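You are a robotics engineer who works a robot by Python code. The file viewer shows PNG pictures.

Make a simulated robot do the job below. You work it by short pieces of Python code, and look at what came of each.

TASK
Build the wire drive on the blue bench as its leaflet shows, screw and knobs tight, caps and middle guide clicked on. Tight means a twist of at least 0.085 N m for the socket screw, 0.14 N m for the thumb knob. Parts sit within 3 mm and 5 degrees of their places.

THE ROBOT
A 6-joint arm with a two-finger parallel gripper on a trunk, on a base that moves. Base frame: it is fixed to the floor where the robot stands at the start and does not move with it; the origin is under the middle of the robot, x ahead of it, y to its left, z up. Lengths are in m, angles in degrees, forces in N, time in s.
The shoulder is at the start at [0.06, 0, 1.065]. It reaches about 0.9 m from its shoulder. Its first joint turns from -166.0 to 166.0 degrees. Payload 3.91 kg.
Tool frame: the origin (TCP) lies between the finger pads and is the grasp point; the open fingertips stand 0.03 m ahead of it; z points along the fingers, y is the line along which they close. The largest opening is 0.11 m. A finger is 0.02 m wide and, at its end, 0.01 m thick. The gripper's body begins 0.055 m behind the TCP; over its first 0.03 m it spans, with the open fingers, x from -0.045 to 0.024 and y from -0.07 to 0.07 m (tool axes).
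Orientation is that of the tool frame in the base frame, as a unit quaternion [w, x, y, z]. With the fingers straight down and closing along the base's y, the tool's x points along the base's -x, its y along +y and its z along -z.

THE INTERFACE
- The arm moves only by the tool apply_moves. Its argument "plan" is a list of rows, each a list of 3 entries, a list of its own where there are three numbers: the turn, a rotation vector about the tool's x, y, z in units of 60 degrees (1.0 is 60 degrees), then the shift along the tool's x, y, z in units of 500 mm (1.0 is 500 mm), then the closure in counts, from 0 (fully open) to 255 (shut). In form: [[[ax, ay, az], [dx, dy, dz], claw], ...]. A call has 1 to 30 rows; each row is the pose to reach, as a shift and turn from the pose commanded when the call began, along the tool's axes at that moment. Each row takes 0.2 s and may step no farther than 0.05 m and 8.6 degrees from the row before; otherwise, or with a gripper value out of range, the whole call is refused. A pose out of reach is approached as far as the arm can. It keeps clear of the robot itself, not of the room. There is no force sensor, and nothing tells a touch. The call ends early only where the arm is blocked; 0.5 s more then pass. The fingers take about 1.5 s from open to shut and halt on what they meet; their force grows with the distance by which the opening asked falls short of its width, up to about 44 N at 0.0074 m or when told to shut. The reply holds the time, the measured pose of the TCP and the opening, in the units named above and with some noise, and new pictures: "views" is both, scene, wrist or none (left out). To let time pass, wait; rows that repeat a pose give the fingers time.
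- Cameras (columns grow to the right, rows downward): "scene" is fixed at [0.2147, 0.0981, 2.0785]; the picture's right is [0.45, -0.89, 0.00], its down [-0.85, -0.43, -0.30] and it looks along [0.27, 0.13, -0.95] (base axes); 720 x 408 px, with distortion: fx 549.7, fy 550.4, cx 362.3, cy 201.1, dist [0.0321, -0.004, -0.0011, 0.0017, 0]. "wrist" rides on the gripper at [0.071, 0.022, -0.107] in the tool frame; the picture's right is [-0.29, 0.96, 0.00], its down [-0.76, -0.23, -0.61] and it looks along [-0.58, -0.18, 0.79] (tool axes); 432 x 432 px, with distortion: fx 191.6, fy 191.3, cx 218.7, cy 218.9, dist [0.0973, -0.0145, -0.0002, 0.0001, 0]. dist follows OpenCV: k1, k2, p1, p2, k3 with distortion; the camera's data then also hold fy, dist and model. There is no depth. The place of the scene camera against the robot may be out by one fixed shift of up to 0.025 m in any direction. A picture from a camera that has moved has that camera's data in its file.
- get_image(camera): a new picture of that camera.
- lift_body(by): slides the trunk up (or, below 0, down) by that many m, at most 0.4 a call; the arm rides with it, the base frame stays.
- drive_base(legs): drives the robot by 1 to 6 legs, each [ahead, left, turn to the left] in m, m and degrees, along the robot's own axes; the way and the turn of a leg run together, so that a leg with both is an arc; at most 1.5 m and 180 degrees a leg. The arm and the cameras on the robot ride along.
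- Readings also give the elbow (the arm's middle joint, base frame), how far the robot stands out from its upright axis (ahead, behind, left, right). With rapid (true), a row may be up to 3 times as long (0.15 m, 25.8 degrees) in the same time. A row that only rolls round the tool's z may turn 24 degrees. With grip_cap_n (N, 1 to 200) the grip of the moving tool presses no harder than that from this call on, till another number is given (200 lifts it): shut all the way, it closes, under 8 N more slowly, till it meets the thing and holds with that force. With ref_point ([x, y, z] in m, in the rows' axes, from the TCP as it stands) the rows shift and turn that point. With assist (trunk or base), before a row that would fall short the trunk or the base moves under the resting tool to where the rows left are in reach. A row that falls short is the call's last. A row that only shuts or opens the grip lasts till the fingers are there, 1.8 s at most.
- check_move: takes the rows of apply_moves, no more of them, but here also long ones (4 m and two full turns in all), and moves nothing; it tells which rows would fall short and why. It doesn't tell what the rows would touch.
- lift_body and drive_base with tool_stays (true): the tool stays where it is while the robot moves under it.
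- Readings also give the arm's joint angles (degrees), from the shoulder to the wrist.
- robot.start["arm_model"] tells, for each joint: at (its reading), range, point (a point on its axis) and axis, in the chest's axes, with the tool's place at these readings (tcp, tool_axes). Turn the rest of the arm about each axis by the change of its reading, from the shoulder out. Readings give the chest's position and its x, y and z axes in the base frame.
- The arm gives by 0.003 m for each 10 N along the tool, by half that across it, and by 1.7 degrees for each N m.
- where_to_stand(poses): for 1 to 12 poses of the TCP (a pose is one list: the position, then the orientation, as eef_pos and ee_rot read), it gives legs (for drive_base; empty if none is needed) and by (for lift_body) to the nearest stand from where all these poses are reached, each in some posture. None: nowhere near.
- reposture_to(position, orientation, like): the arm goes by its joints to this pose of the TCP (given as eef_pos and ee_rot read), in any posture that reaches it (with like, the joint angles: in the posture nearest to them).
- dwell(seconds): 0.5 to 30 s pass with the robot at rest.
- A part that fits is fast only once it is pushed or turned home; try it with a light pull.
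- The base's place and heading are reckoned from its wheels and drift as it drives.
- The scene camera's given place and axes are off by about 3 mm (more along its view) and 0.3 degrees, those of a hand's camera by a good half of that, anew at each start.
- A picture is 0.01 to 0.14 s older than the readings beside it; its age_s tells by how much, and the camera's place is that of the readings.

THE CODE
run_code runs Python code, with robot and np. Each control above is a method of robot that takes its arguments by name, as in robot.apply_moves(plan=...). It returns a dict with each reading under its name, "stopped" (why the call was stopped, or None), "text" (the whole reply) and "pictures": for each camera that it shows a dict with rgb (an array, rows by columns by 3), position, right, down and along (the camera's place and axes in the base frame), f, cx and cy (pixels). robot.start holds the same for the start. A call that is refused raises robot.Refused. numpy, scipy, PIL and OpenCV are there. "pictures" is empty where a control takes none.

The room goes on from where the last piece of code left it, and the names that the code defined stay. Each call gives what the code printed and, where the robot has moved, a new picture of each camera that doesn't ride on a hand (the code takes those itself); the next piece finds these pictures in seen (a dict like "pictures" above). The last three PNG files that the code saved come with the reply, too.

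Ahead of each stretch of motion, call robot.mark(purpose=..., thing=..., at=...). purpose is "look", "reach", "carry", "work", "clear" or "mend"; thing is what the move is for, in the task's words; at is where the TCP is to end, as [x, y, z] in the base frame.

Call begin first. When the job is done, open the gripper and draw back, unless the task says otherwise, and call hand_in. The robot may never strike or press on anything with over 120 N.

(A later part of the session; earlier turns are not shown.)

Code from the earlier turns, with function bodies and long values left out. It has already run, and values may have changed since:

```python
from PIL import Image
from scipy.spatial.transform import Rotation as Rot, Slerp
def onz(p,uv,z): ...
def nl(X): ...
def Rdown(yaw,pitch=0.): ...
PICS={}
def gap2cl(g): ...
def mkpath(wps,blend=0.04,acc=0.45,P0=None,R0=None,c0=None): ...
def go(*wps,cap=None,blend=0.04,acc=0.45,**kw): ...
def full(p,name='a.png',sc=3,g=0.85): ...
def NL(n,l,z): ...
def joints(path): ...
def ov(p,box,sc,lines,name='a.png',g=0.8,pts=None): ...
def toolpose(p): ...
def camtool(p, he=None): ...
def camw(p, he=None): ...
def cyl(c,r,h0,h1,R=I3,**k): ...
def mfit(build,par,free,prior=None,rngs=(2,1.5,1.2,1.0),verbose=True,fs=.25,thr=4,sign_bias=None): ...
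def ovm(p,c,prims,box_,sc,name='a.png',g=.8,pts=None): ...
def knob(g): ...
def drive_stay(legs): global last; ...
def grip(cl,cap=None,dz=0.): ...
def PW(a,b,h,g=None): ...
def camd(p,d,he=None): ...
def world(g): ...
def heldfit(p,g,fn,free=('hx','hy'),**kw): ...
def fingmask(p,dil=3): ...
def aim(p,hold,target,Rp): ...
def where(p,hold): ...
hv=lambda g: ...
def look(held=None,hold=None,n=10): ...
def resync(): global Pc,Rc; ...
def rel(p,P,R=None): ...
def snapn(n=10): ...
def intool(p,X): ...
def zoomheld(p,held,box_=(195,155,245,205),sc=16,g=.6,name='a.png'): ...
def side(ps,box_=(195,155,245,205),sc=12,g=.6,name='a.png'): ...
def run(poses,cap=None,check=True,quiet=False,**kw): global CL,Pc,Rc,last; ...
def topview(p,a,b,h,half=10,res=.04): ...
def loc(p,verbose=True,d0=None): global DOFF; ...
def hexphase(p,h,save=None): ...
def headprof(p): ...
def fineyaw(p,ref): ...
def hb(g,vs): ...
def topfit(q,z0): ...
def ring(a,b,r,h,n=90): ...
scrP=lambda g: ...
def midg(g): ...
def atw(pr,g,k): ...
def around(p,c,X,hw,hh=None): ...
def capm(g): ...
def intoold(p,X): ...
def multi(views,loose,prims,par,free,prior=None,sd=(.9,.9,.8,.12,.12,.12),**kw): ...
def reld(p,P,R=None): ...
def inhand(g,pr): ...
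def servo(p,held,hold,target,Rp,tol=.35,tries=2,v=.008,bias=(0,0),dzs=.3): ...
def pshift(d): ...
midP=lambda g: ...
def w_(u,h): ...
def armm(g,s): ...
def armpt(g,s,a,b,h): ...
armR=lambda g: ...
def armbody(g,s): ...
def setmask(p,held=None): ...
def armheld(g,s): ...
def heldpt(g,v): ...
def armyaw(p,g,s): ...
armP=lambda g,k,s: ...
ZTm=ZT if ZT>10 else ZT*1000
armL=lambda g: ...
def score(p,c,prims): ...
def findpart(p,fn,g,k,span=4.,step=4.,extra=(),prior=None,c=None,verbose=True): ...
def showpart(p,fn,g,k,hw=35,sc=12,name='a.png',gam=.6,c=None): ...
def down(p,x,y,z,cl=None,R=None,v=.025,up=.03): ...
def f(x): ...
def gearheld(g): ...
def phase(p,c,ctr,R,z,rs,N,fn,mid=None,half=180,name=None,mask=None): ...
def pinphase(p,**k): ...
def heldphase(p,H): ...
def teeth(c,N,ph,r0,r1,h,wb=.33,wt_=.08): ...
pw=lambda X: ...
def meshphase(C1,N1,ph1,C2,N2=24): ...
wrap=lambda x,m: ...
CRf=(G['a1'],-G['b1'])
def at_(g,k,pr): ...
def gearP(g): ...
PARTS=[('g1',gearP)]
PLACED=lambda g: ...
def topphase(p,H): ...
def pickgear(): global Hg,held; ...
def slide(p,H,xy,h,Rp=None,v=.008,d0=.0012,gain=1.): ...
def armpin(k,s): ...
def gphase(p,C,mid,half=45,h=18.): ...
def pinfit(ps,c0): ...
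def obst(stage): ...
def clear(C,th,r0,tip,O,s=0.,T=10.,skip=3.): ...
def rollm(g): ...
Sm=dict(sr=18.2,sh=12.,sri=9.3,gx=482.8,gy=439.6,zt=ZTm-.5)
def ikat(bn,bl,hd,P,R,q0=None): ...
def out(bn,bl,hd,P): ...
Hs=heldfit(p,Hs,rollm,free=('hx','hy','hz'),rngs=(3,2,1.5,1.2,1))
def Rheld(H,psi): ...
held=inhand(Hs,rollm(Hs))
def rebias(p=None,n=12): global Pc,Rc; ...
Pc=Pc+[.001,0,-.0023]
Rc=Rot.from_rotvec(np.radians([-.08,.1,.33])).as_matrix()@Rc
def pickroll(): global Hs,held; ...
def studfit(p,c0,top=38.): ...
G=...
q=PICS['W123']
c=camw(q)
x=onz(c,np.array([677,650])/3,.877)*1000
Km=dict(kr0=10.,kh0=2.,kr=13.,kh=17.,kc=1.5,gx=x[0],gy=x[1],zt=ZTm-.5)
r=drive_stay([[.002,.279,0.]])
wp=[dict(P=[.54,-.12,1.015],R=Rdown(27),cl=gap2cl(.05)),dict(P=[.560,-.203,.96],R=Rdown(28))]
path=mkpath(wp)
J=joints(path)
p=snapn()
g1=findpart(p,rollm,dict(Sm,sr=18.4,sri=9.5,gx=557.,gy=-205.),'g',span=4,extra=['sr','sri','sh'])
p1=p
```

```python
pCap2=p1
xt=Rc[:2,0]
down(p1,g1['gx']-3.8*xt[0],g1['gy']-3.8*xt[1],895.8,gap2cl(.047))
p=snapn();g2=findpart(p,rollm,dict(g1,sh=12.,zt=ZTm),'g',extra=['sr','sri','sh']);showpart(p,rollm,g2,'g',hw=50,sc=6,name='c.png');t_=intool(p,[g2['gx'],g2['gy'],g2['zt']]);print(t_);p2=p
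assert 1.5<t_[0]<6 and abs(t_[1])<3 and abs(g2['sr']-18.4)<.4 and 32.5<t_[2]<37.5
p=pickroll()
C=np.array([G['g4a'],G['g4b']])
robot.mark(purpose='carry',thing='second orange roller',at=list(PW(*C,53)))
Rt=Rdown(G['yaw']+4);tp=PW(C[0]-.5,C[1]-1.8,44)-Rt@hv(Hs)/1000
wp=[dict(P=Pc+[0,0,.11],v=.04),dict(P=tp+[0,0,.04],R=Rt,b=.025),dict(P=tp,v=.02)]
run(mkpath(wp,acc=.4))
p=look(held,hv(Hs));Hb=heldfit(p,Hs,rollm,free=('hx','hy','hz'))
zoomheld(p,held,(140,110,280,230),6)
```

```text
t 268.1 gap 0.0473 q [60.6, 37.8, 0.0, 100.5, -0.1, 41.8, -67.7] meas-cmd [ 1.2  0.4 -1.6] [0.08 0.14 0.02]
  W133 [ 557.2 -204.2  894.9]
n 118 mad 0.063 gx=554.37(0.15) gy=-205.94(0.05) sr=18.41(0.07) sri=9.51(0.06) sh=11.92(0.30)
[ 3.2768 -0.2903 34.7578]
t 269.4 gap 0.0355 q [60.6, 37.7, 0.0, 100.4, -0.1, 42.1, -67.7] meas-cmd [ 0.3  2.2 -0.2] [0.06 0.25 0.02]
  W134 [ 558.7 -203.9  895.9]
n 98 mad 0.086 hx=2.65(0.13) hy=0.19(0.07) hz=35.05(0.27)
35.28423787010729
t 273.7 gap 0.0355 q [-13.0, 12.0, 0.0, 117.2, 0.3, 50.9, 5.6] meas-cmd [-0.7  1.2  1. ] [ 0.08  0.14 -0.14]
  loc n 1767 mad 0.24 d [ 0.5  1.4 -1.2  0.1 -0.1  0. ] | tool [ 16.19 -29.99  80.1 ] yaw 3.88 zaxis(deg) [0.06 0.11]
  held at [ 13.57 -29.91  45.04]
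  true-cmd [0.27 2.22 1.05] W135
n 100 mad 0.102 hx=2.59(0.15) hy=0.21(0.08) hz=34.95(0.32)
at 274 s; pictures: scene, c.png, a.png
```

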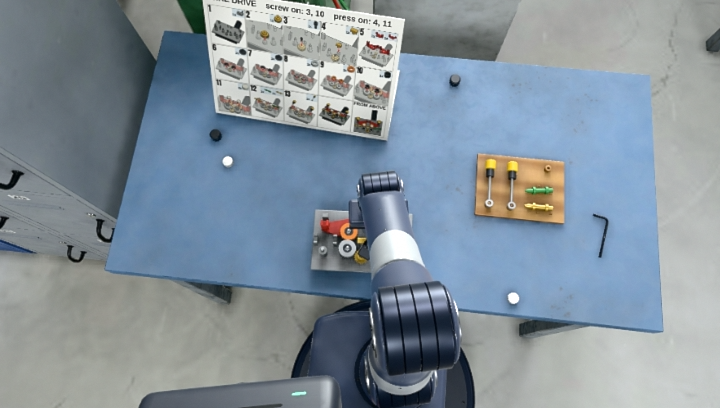

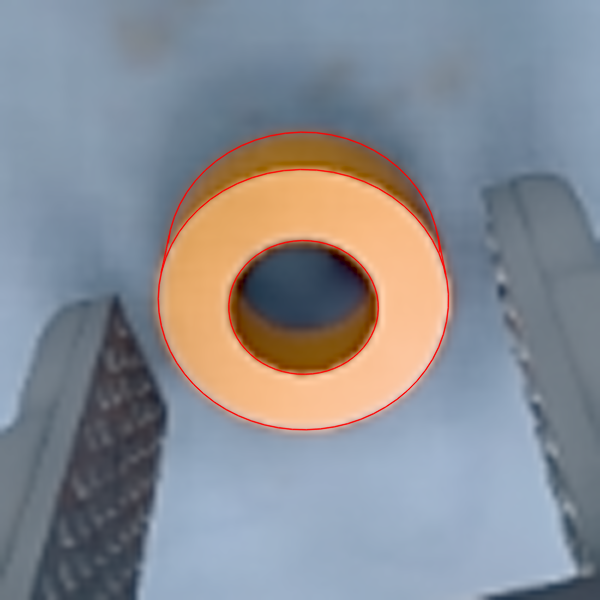

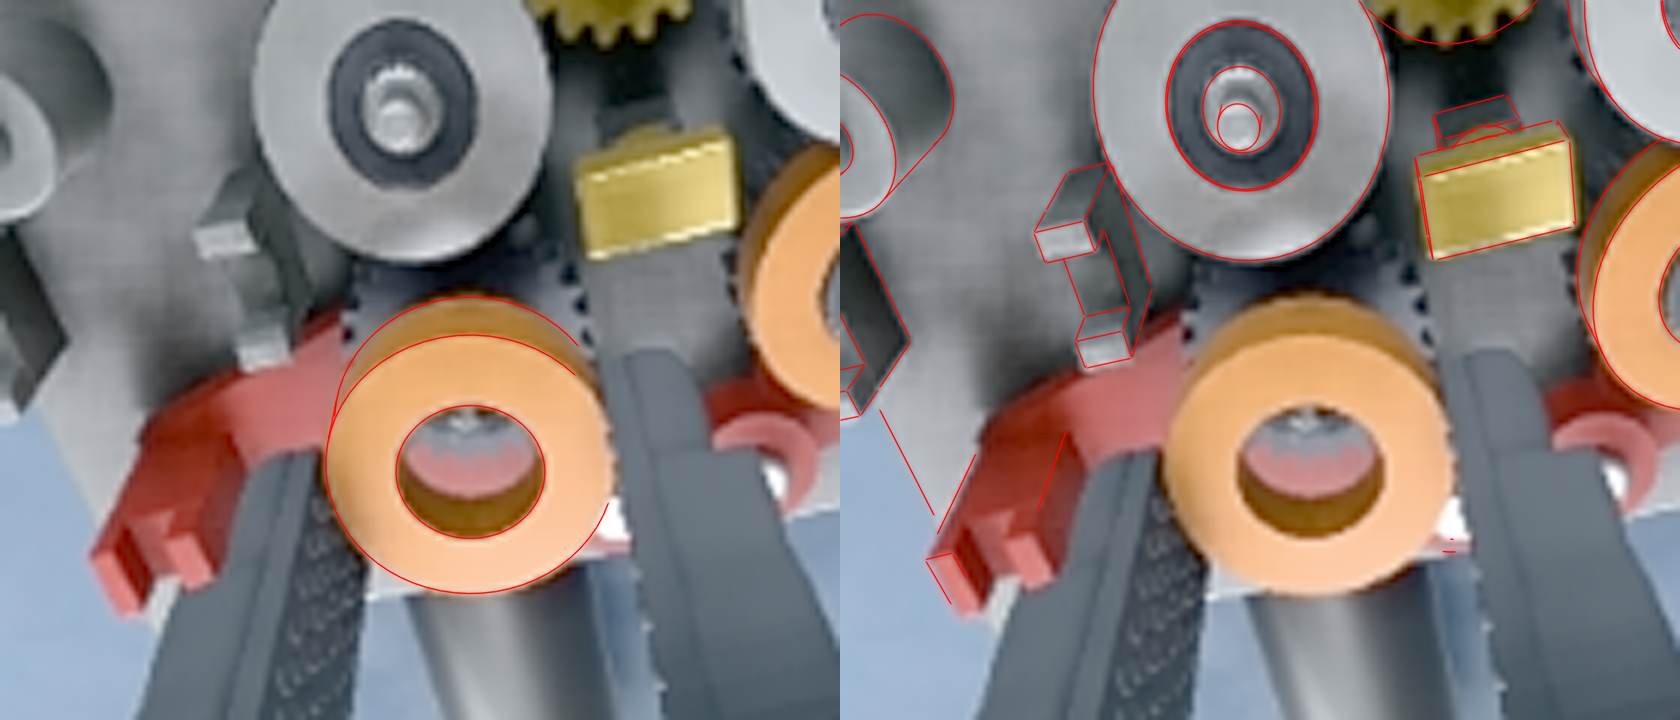

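```python
C=np.array([13.75,-30.42])
slide(p,Hs,C,32.3,gain=.9,v=.01)
p=look(held,hv(Hs))
assert np.linalg.norm(where(p,hv(Hs))[:2]-C)<1.2
slide(p,Hs,C,25.5,gain=.9,v=.005,d0=.0005)
p=look(held,hv(Hs));Hb=heldfit(p,Hs,rollm,free=('hx','hy','hz'))
Gt=mfit(lambda g:[(p,camd(p,p['d']),world(g))],G,['Ra','Rb','Rya'],prior=dict(Ra=.3,Rb=.3),rngs=(3,2,1.5,1.2))
zoomheld(p,held,(140,125,260,225),7)
```

```text
t 274.5 gap 0.0355 q [-13.0, 14.1, 0.0, 118.0, 0.3, 48.1, 5.6] meas-cmd [0.3 0.4 0.6] [ 0.06  0.25 -0.14]
  loc n 1745 mad 0.26 d [ 0.3  2.2 -0.3  0.  -0.2 -0. ] | tool [ 17.09 -29.94  66.32] yaw 3.88 zaxis(deg) [0.01 0.03]
  held at [ 14.44 -29.91  31.26]
  true-cmd [1.01 2.74 0.01] W136
t 275.2 gap 0.0355 q [-12.7, 14.9, 0.0, 118.5, 0.3, 46.7, 5.2] meas-cmd [ 0.6  1.1 -0. ] [ 0.06  0.25 -0.14]
  loc n 1692 mad 0.24 d [ 0.4  2.1 -0.6 -0.  -0.2 -0. ] | tool [ 16.9  -31.42  60.21] yaw 3.91 zaxis(deg) [0.07 0.08]
  held at [ 14.29 -31.36  25.15]
  true-cmd [ 1.44  1.71 -0.34] W137
n 100 mad 0.078 hx=2.64(0.15) hy=0.22(0.07) hz=34.86(0.31)
n 1690 mad 0.194 Ra=47.32(0.19) Rb=-11.62(0.12) Rya=2.39(0.21)
at 275 s; pictures: scene, a.png
```

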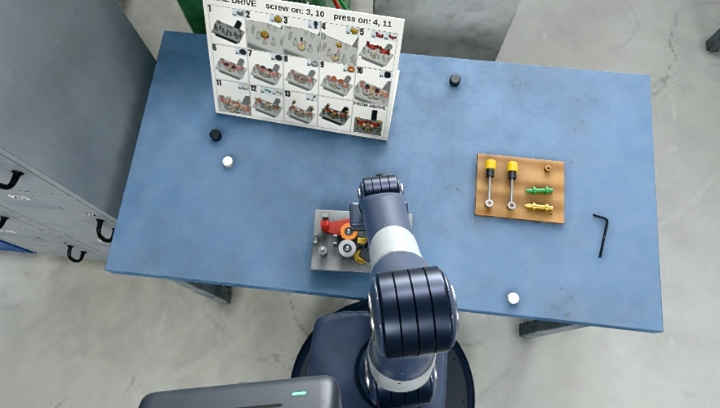

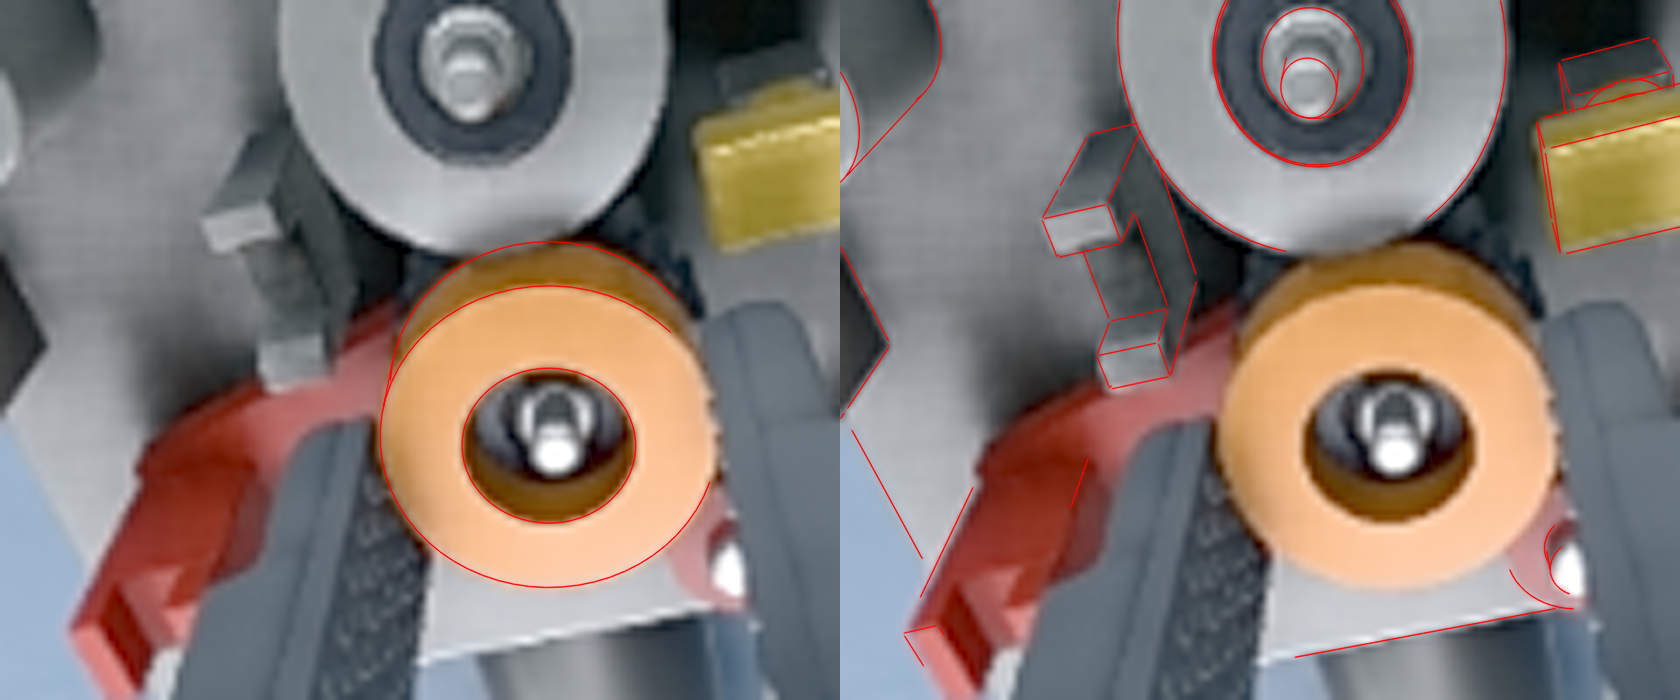

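```python
P,R=aim(p,hv(Hs),[13.45,-29.0,18.0],p['Rp'])
go(dict(P=[P[0],P[1],P[2]+.002],R=R,v=.004,b=.001),dict(P=P,v=.004))
p=look(held,hv(Hs));Hb=heldfit(p,Hs,rollm,free=('hx','hy','hz'))
Gt=mfit(lambda g:[(p,camd(p,p['d']),world(g))],dict(G,Rya=1.6),['Ra','Rb','Rya'],prior=dict(Ra=.3,Rb=.3),rngs=(3,2,1.5,1.2))
G.update({k:Gt[k] for k in('Ra','Rb','Rya')})
zoomheld(p,held,(140,125,260,225),7)
```

```text
t 276.1 gap 0.0355 q [-13.4, 15.8, 0.0, 119.2, 0.2, 45.1, 6.0] meas-cmd [-0.6  1.6 -1. ] [ 0.08  0.14 -0.14]
  loc n 1618 mad 0.25 d [ 0.8  2.2 -0.  -0.  -0.3  0.1] | tool [ 15.31 -28.36  52.76] yaw 3.90 zaxis(deg) [ 0.12 -0.  ]
  held at [ 12.72 -28.35  17.7 ]
  true-cmd [ 0.68  2.41 -0.63] W138
n 96 mad 0.120 hx=2.59(0.16) hy=0.18(0.08) hz=35.01(0.33)
n 1629 mad 0.199 Ra=47.31(0.14) Rb=-11.55(0.10) Rya=0.26(0.18)
at 276 s; pictures: scene, a.png
```

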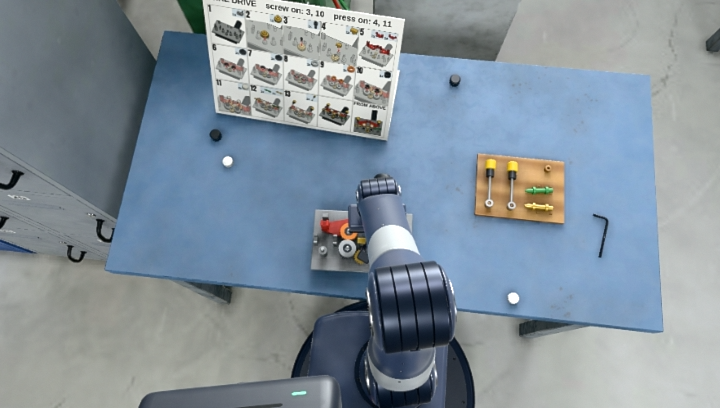

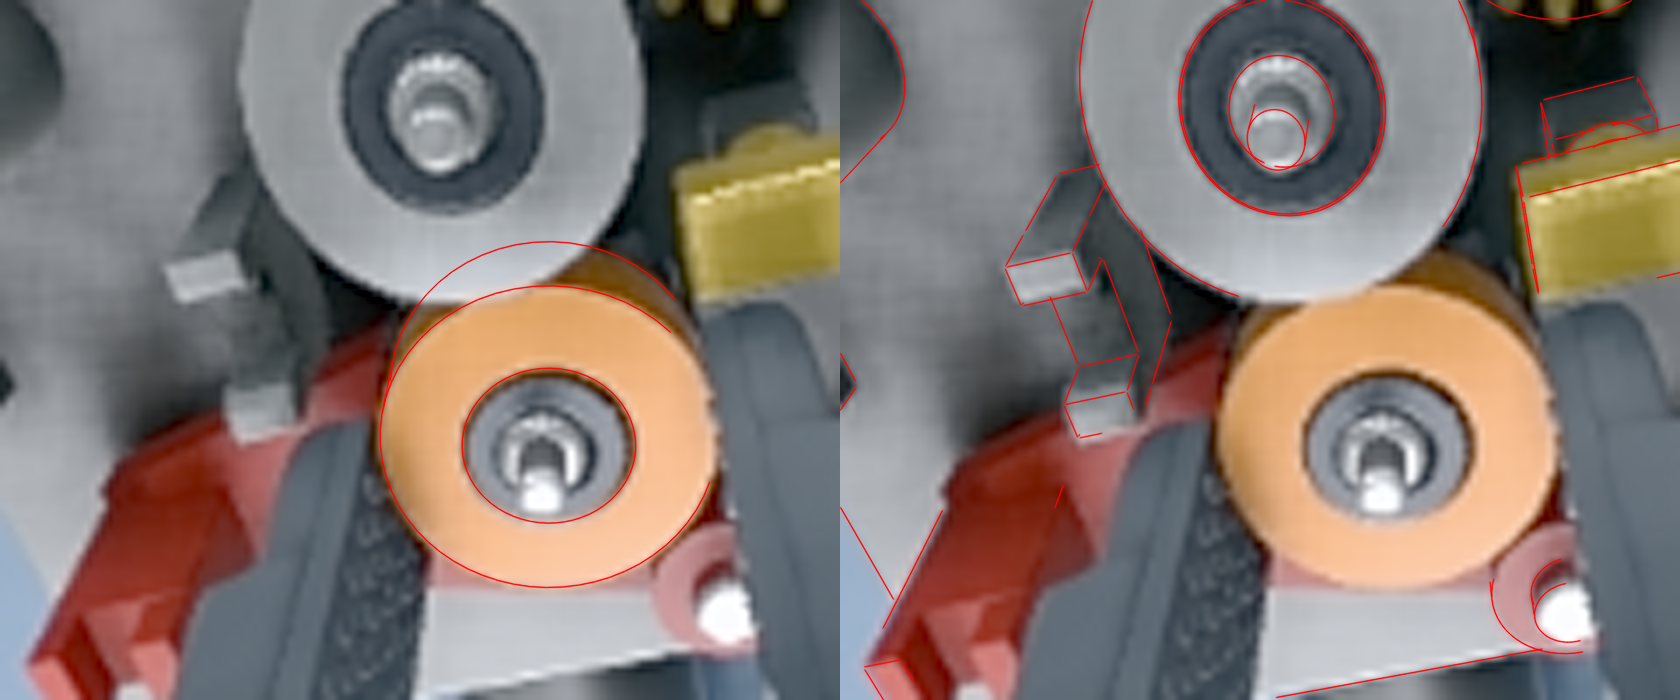

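```python
G.update(o2a=12.9,o2b=-28.6,o2h=18.,g4a=13.2,g4b=-29.0);PARTS.append(('o2',rollm))
robot.mark(purpose='clear',thing='second orange roller',at=list(Pc+[0,0,.06]))
run([(Pc,Rc,gap2cl(.040))],quiet=True)
KN2=np.array([934.4,218.8])
robot.mark(purpose='reach',thing='thumb knob',at=[.931,.218,.894])
Rt=Rdown(13.5,6.5);Pk=(np.r_[KN2,ZTm+4]-Rt@[0,0,30])/1000;Ph=Pk-Rt[:,2]*.055
wp=[dict(P=Pc+[0,0,.06],v=.03,b=.02),dict(P=NL(.70,-.09,1.01),R=Rdown(20,3)),dict(P=Ph+[-.04,-.01,.025],R=Rdown(14,6),cl=gap2cl(.04)),dict(P=Ph,R=Rt)]
path=mkpath(wp);J=joints(path+[(Pk,Rt,0)]);print(len(path),J.min(0).round(0),J.max(0).round(0))
run(path)
p=snapn();p1=p
Km=dict(kr0=10.,kh0=.1,kr=12.8,kh=17.,kc=1.8,gx=KN2[0],gy=KN2[1],zt=ZTm-.5)
showpart(p,knob,Km,'g',hw=25,sc=18)
```

```text
14 [-13.   9.   0.  21.  -0.  47.  -6.   0.] [  7.  77.   0. 119.   0.  80.   6.   0.]
t 280.3 gap 0.0406 q [7.1, 72.2, 0.0, 21.7, 0.2, 79.8, -0.2] meas-cmd [-0.1  2.3 -2.1] [0.21 0.29 0.44]
  W139 [926.5 218.4 946.3]
at 280 s; pictures: scene, a.png
```

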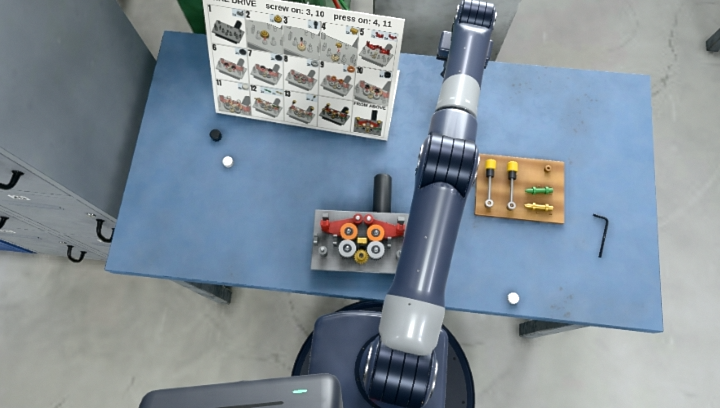

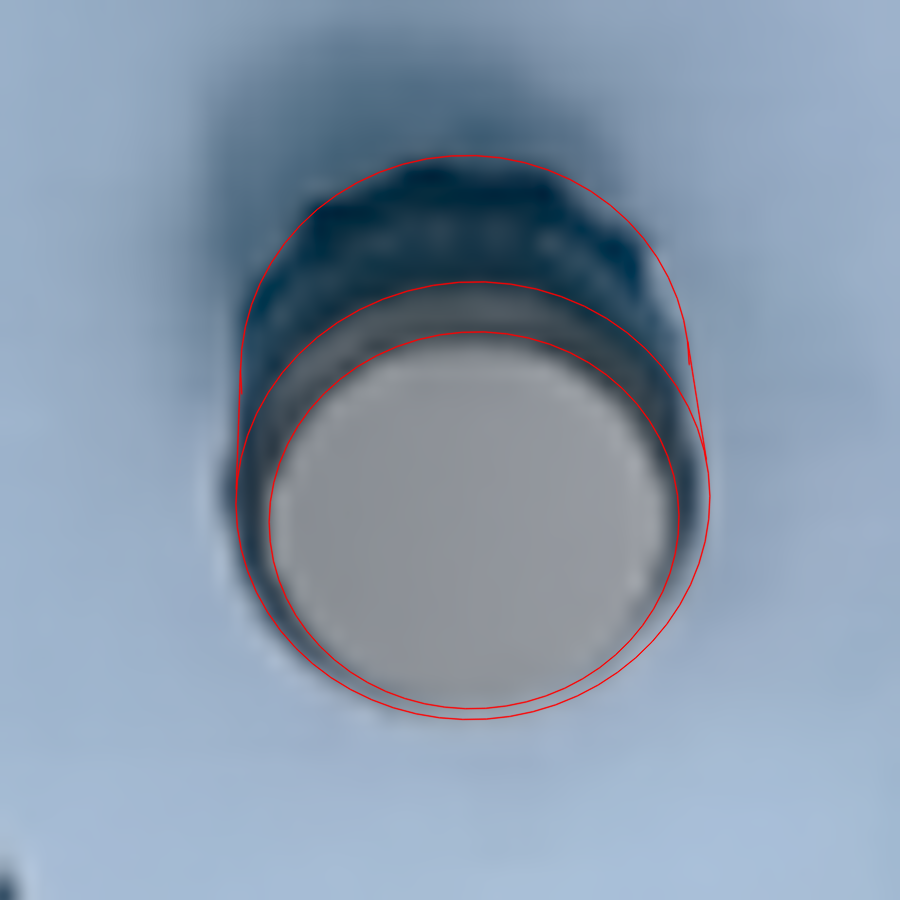

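```python
def knobm(g): return [cyl((0,0),g['kr'],0,g['kh']-g['kc'],n=50,use='bs',wt=.4),cyl((0,0),g['krt'],g['kh']-g['kc'],g['kh'],n=50,use='t',wt=1.)]
Km=dict(kr=12.5,krt=10.7,kh=17.,kc=2.,gx=KN2[0],gy=KN2[1],zt=ZTm-.5)
g1=findpart(p1,knobm,Km,'g',span=2,step=2,extra=['kr','krt','kh'])
Pg=(np.array([g1['gx'],g1['gy'],ZTm+4.5])-Rt@[0,0,30])/1000
Pq,Rq=rel(p1,Pg,Rt);Pq[2]=Pg[2]+.0012
go(dict(P=Pq+[-.002,0,.026],R=Rq,cl=gap2cl(.037),b=.012),dict(P=Pq,v=.02))
p=snapn();g2=findpart(p,knobm,dict(g1,zt=ZTm),'g',span=2,step=2,extra=['kr','krt','kh']);showpart(p,knobm,g2,'g',hw=35,sc=14);t_=intool(p,[g2['gx'],g2['gy'],g2['zt']+4.5]);print(t_);p2=p
```

```text
n 92 mad 0.120 gx=934.72(0.50) gy=218.36(0.10) kr=12.77(0.30) krt=10.90(0.10) kh=17.93(0.92)
t 281.6 gap 0.0379 q [7.2, 76.0, 0.0, 23.0, -0.2, 74.2, 0.3] meas-cmd [-0.1  1.5 -1.4] [-0.05 -0.04  0.17]
  W140 [929.3 217.  895.8]
n 91 mad 0.101 gx=933.47(0.43) gy=218.54(0.07) kr=13.03(0.24) krt=10.58(0.07) kh=16.59(0.57)
[-0.7451  0.5883 31.5083]
at 282 s; pictures: scene, a.png
```

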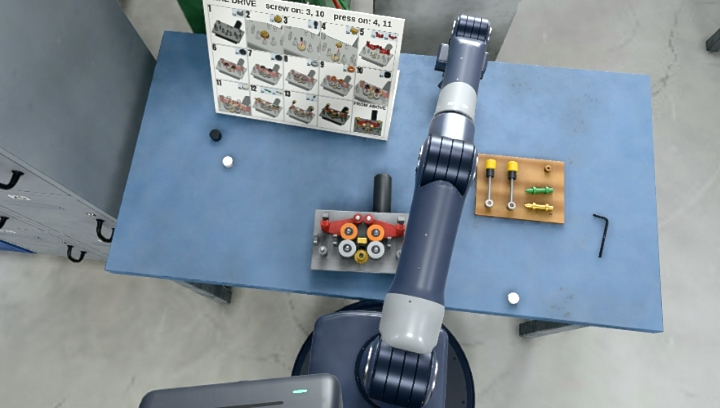

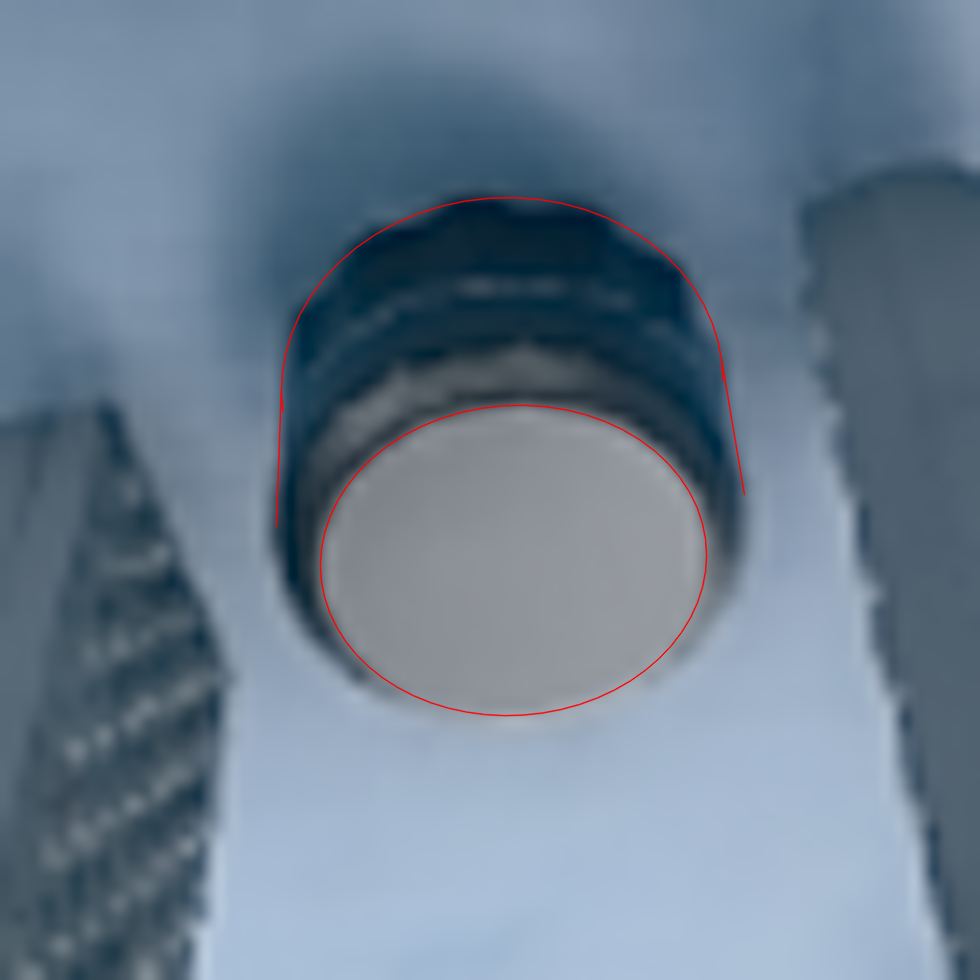

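```python
grip(255,cap=25);p=snapn();p3=p
Pt,Rt_=toolpose(p)
e=Rot.from_matrix(Rt_.T@Rdown(13.5)).as_euler('xyz',degrees=True);print(e)
t_=intool(p,[g2['gx'],g2['gy'],ZTm]);print(t_,intool(p2,[g2['gx'],g2['gy'],ZTm]))
Hk=dict(kr=12.8,krt=10.6,kh=17.,kc=2.5,hx=t_[0],hy=0.,hz=t_[2],rx=e[0],ry=e[1],rz=0.)
Hk=heldfit(p,Hk,knobm,free=('hx','hy','krt'),rngs=(2,1.5,1.2,1))
a=ovm(dict(p,gm=fingmask(p)),camtool(p),inhand(Hk,knobm(Hk)),(190,150,250,210),15,None,g=.5);b=ov(p,(190,150,250,210),15,[],None,g=.45);Image.fromarray(np.hstack([a,b])).save('a.png')
```

```text
t 282.6 gap 0.0249 q [7.1, 76.2, 0.0, 22.6, -0.3, 74.6, 0.4] meas-cmd [-0.3  1.7 -1.3] [-0.2   0.3   0.16]
  W141 [930.3 217.1 896.4]
[-0.2615  6.5796 -0.2046]
[ 0.8073  0.84   36.4578] [-0.2174  0.6007 35.9772]
n 72 mad 0.128 hx=-0.53(0.08) hy=0.04(0.09) krt=10.56(0.07)
at 283 s; pictures: scene, a.png
```

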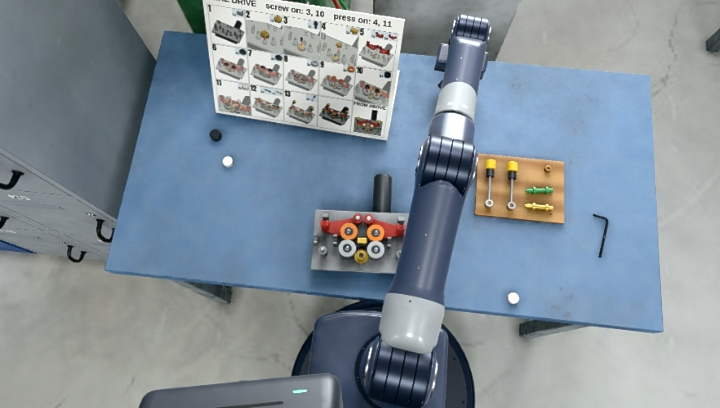

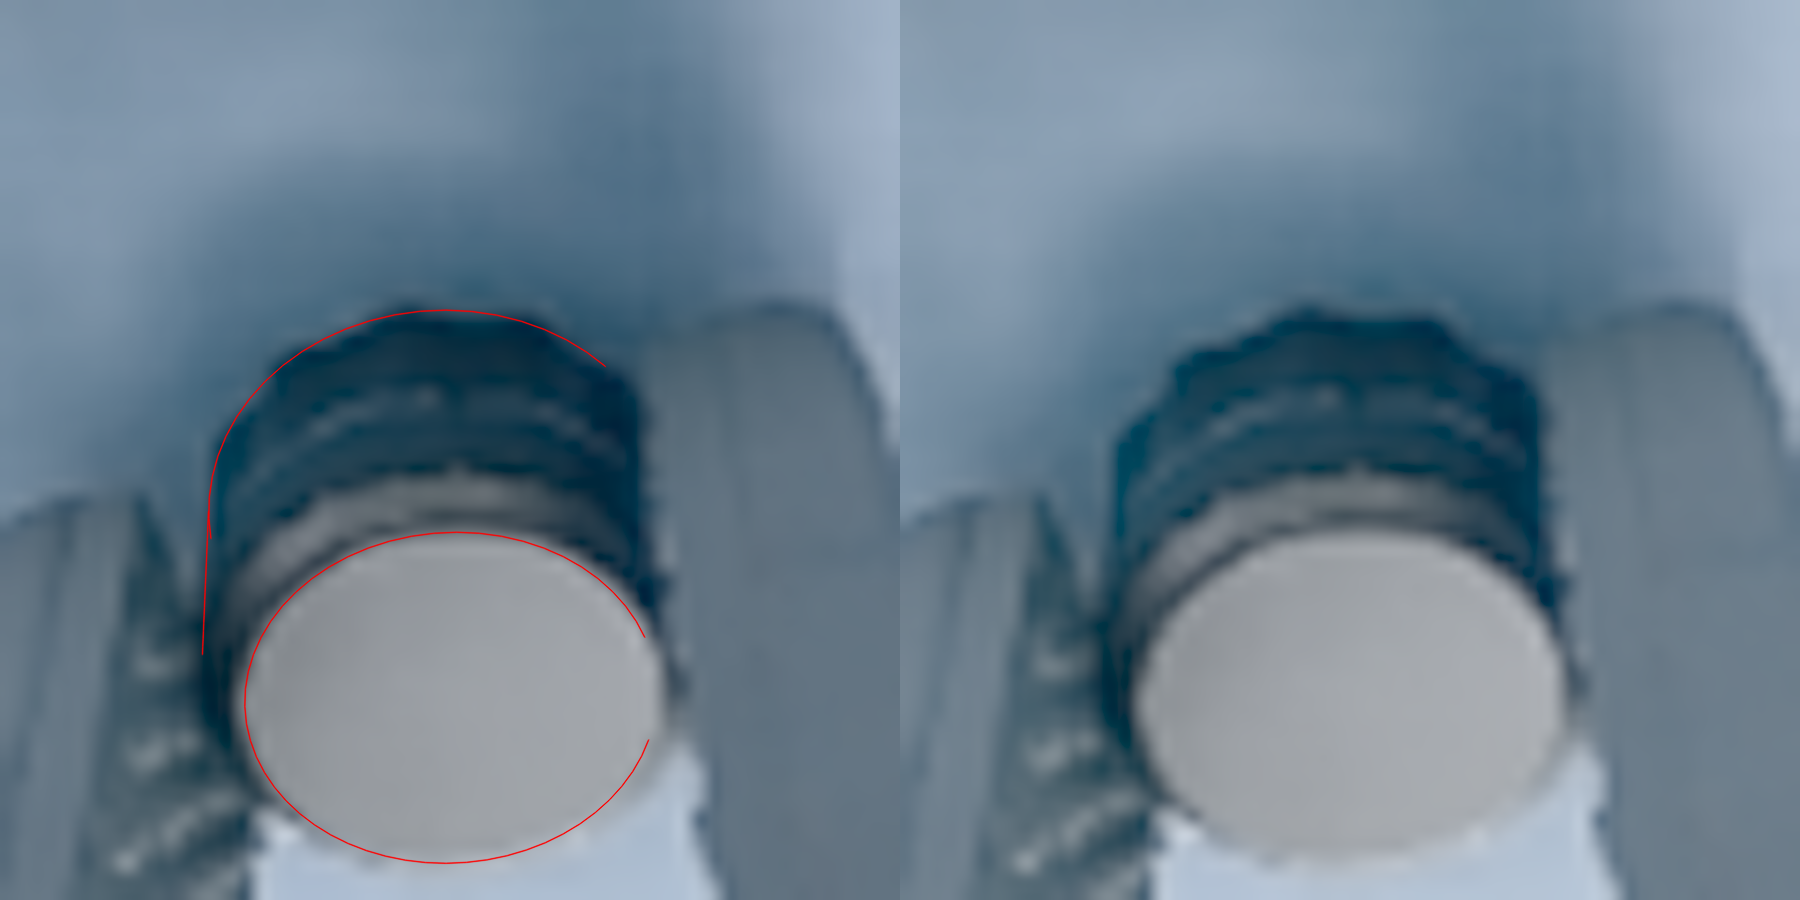

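```python
Hk['hz']=36.2;Hk=heldfit(p,Hk,knobm,free=('hx','hy'))
def knobheld(H): return inhand(H,knobm(H)+[cyl((0,0),13.3,0,H['kh']-2,use='',wt=0)])
robot.mark(purpose='carry',thing='thumb knob',at=list(PW(*CRf,72)))
Rt=Rheld(Hk,G['yaw']+80);tp=PW(CRf[0]-.7,CRf[1]-2.2,47)-Rt@hv(Hk)/1000
wp=[dict(P=Pc+[-.008,-.002,.04],v=.03,b=.02),dict(P=NL(.72,-.09,1.02),R=Rheld(Hk,50)),dict(P=tp+[0,0,.04],R=Rt,b=.025),dict(P=tp,v=.02)]
path=mkpath(wp,acc=.4);J=joints(path);print(len(path),J.min(0).round(0),J.max(0).round(0))
run(path)
held=knobheld(Hk);p=look(held,hv(Hk));Hb=heldfit(p,Hk,knobm,free=('hx','hy'))
zoomheld(p,inhand(Hk,knobm(Hk)),(180,130,260,210),10,g=.5);full(p,'b.png')
```

```text
n 72 mad 0.121 hx=-0.39(0.08) hy=0.09(0.09)
17 [ -9.   0.   0.  24.  -0.  49. -80.   0.] [  8.  75.   0. 125.   8.  75.   0.   0.]
t 286.5 gap 0.025 q [-8.3, 4.3, 0.0, 125.0, 8.3, 49.0, -80.6] meas-cmd [ 0.1 -0.3  1. ] [-0.07 -0.09  0.23]
  loc n 878 mad 0.27 d [-0.3  2.5  0.6  0.3 -0.   0. ] | tool [-24.33 -36.08  83.55] yaw 80.30 zaxis(deg) [1.51 6.57]
  held at [-23.39 -31.53  47.65]
  true-cmd [0.76 0.64 0.64] W142
n 43 mad 0.095 hx=-0.70(0.13) hy=-0.44(0.17)
at 286 s; pictures: scene, a.png, b.png
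```

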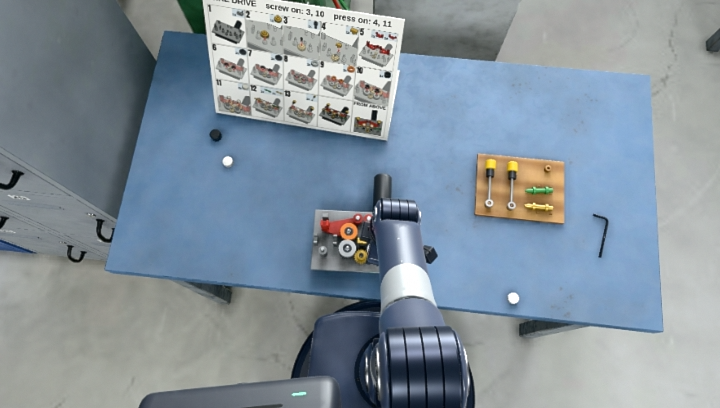

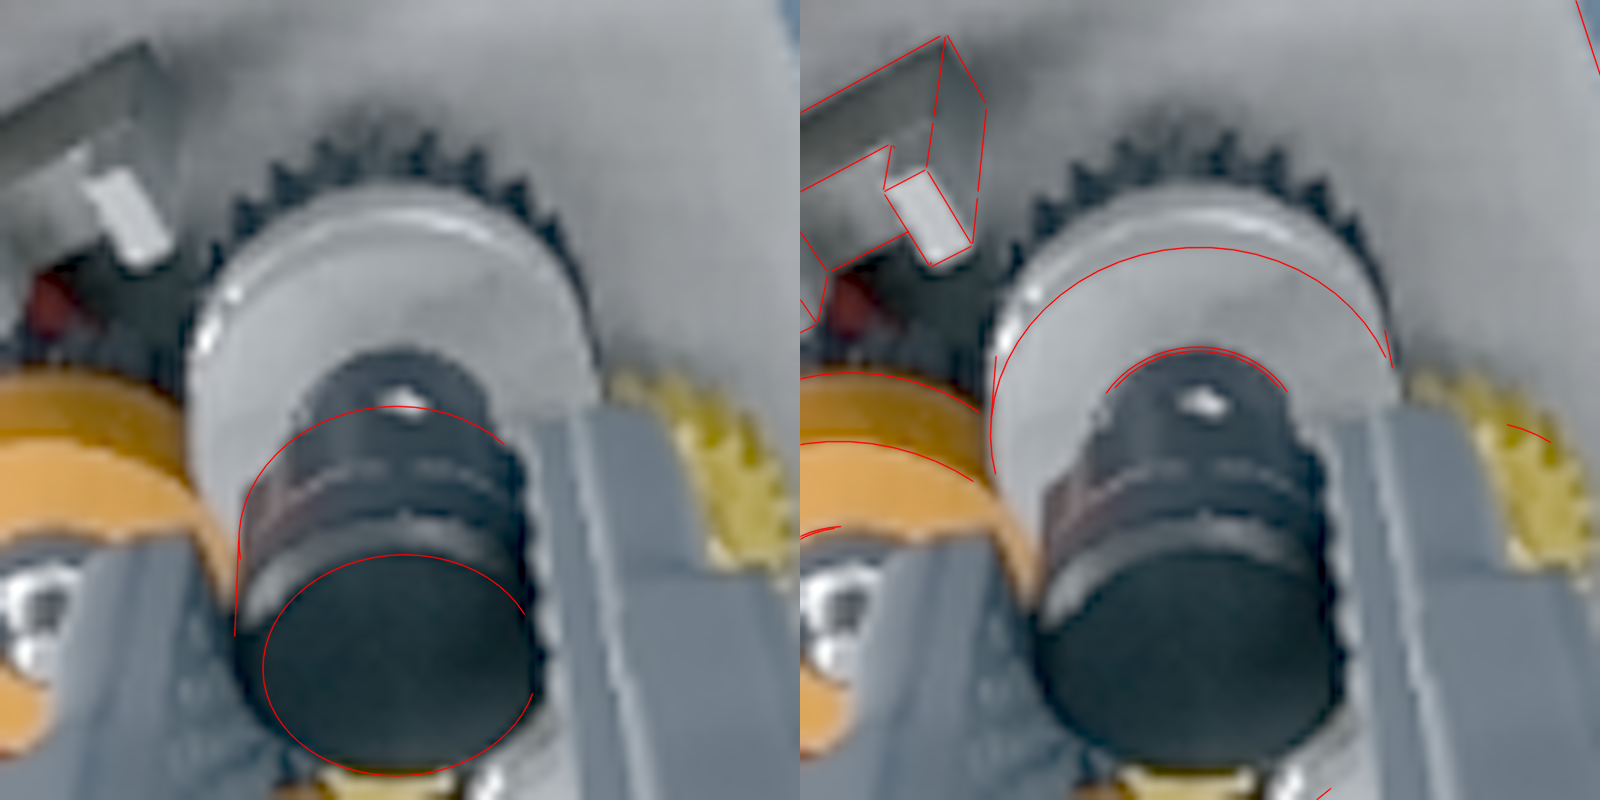

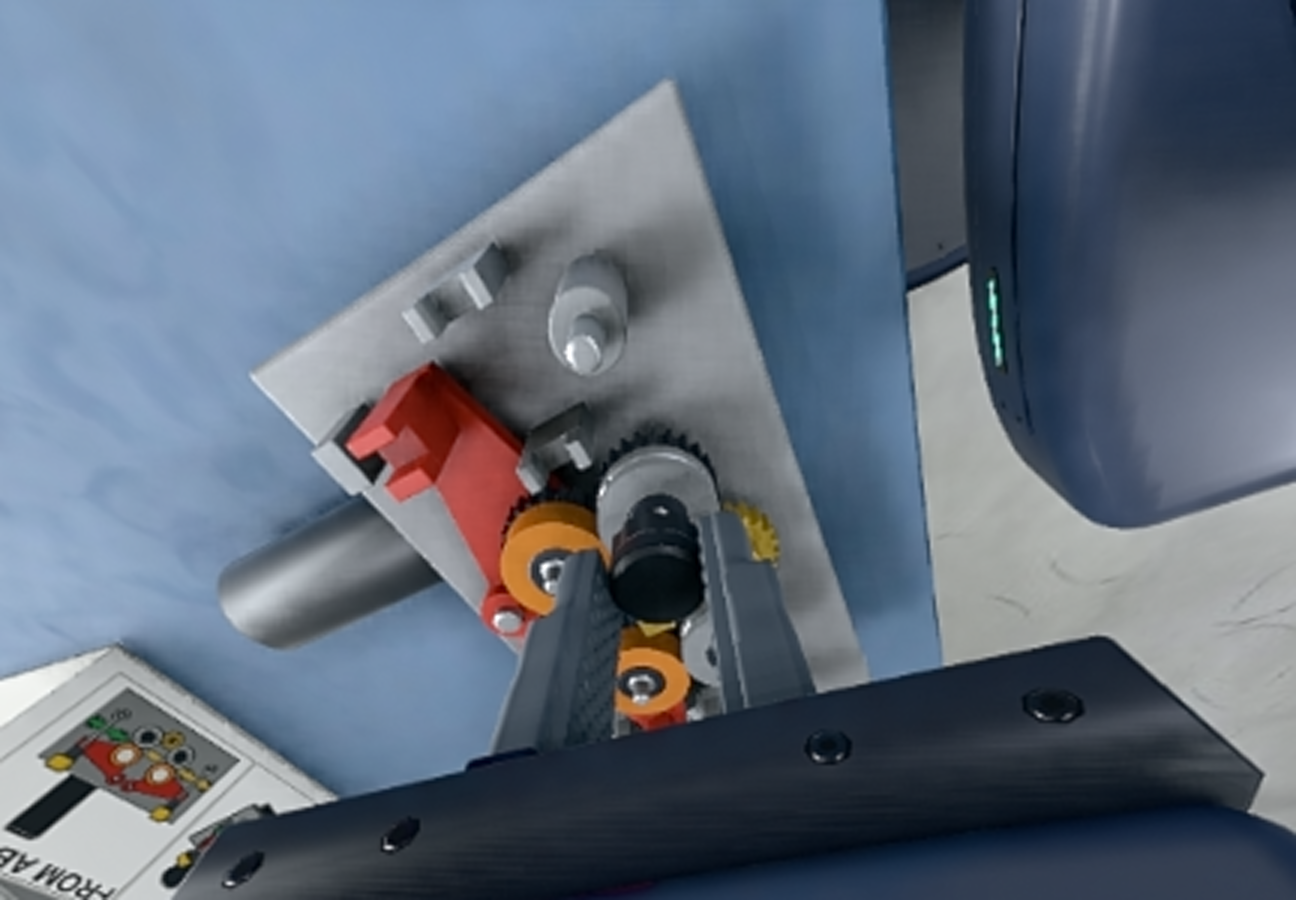

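```python
C=np.array(CRf)
slide(p,Hk,C,40.8,gain=.85,v=.006)
p=look(held,hv(Hk))
assert np.linalg.norm(where(p,hv(Hk))[:2]-C)<1.3
slide(p,Hk,C,36.,gain=.9,v=.004,d0=.0004)
p=look(held,hv(Hk));Hb=heldfit(p,Hk,knobm,free=('hx','hy'))
zoomheld(p,inhand(Hk,knobm(Hk)),(180,130,260,210),10,g=.5)
```

```text
t 287.8 gap 0.025 q [-8.5, 5.6, 0.0, 125.6, 8.5, 47.2, -80.7] meas-cmd [ 0.1 -0.2 -0.9] [-0.07 -0.09  0.23]
  loc n 812 mad 0.29 d [ 1.1  1.6 -0.5  0.3 -0.2  0.2] | tool [-24.02 -34.96  75.76] yaw 80.33 zaxis(deg) [1.6  6.58]
  held at [-23.03 -30.4   39.86]
  true-cmd [ 1.19  0.51 -0.31] W143
t 288.5 gap 0.025 q [-8.8, 6.2, 0.0, 126.0, 8.6, 46.1, -80.7] meas-cmd [ 0.5 -0.3  0.3] [-0.07 -0.09  0.23]
  loc n 772 mad 0.28 d [-0.5  1.2 -0.9  0.4 -0.1  0.2] | tool [-24.32 -34.04  71.51] yaw 80.35 zaxis(deg) [1.65 6.62]
  held at [-23.29 -29.46  35.62]
  true-cmd [ 1.34  1.12 -0.69] W144
n 52 mad 0.109 hx=0.33(0.09) hy=0.12(0.15)
at 289 s; pictures: scene, a.png
```

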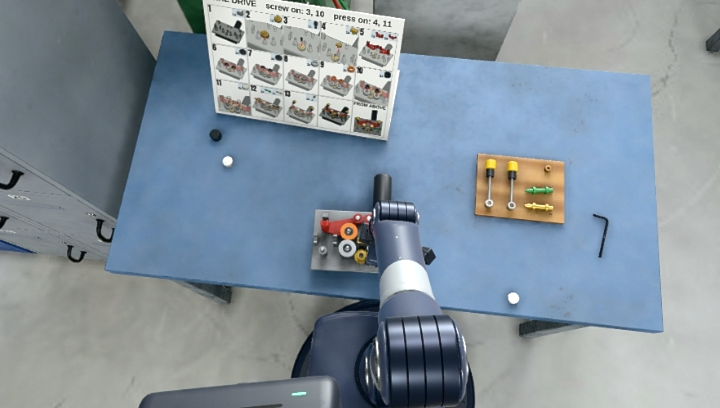

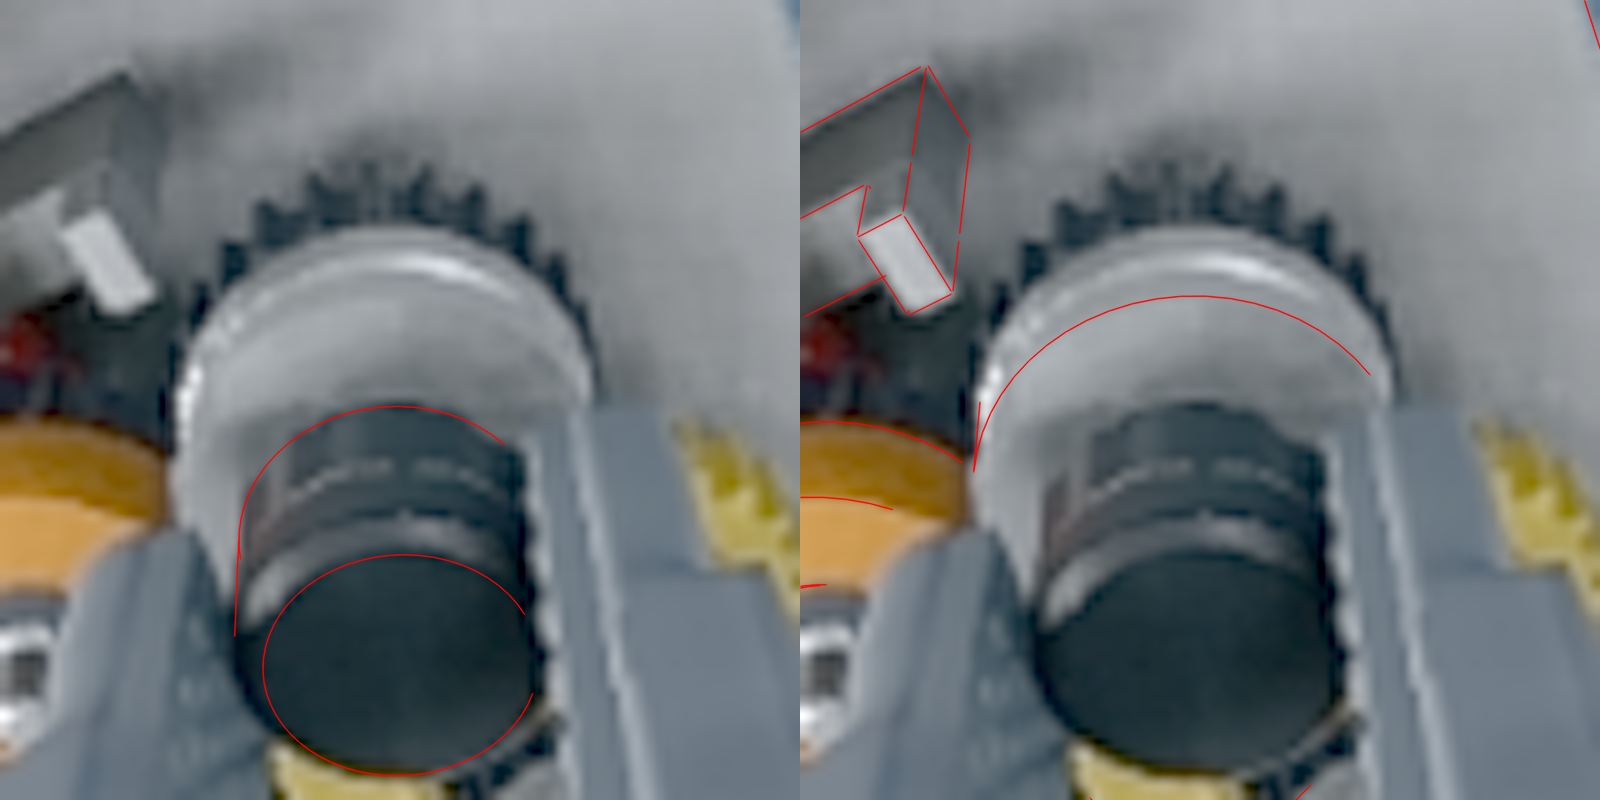

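```python
pk0=p
slide(p,Hk,C,32.8,gain=.8,v=.003,d0=.0004)
p=look(held,hv(Hk));Hb=heldfit(p,Hk,knobm,free=('hx','hy'))
side([pk0,p],(180,130,260,210),10,g=.5)
```

```text
t 289.2 gap 0.0253 q [-8.6, 6.7, 0.0, 126.1, 8.9, 45.6, -81.0] meas-cmd [0.2 0.2 1.3] [-0.09  0.07  0.24]
  loc n 769 mad 0.27 d [ 0.2  2.2 -1.4  0.3 -0.2  0.1] | tool [-24.07 -33.69  69.11] yaw 80.30 zaxis(deg) [1.63 6.7 ]
  held at [-23.06 -29.06  33.22]
  true-cmd [ 1.77  1.95 -0.28] W145
n 44 mad 0.172 hx=-0.84(0.13) hy=-0.41(0.16)
at 289 s; pictures: scene, a.png
```

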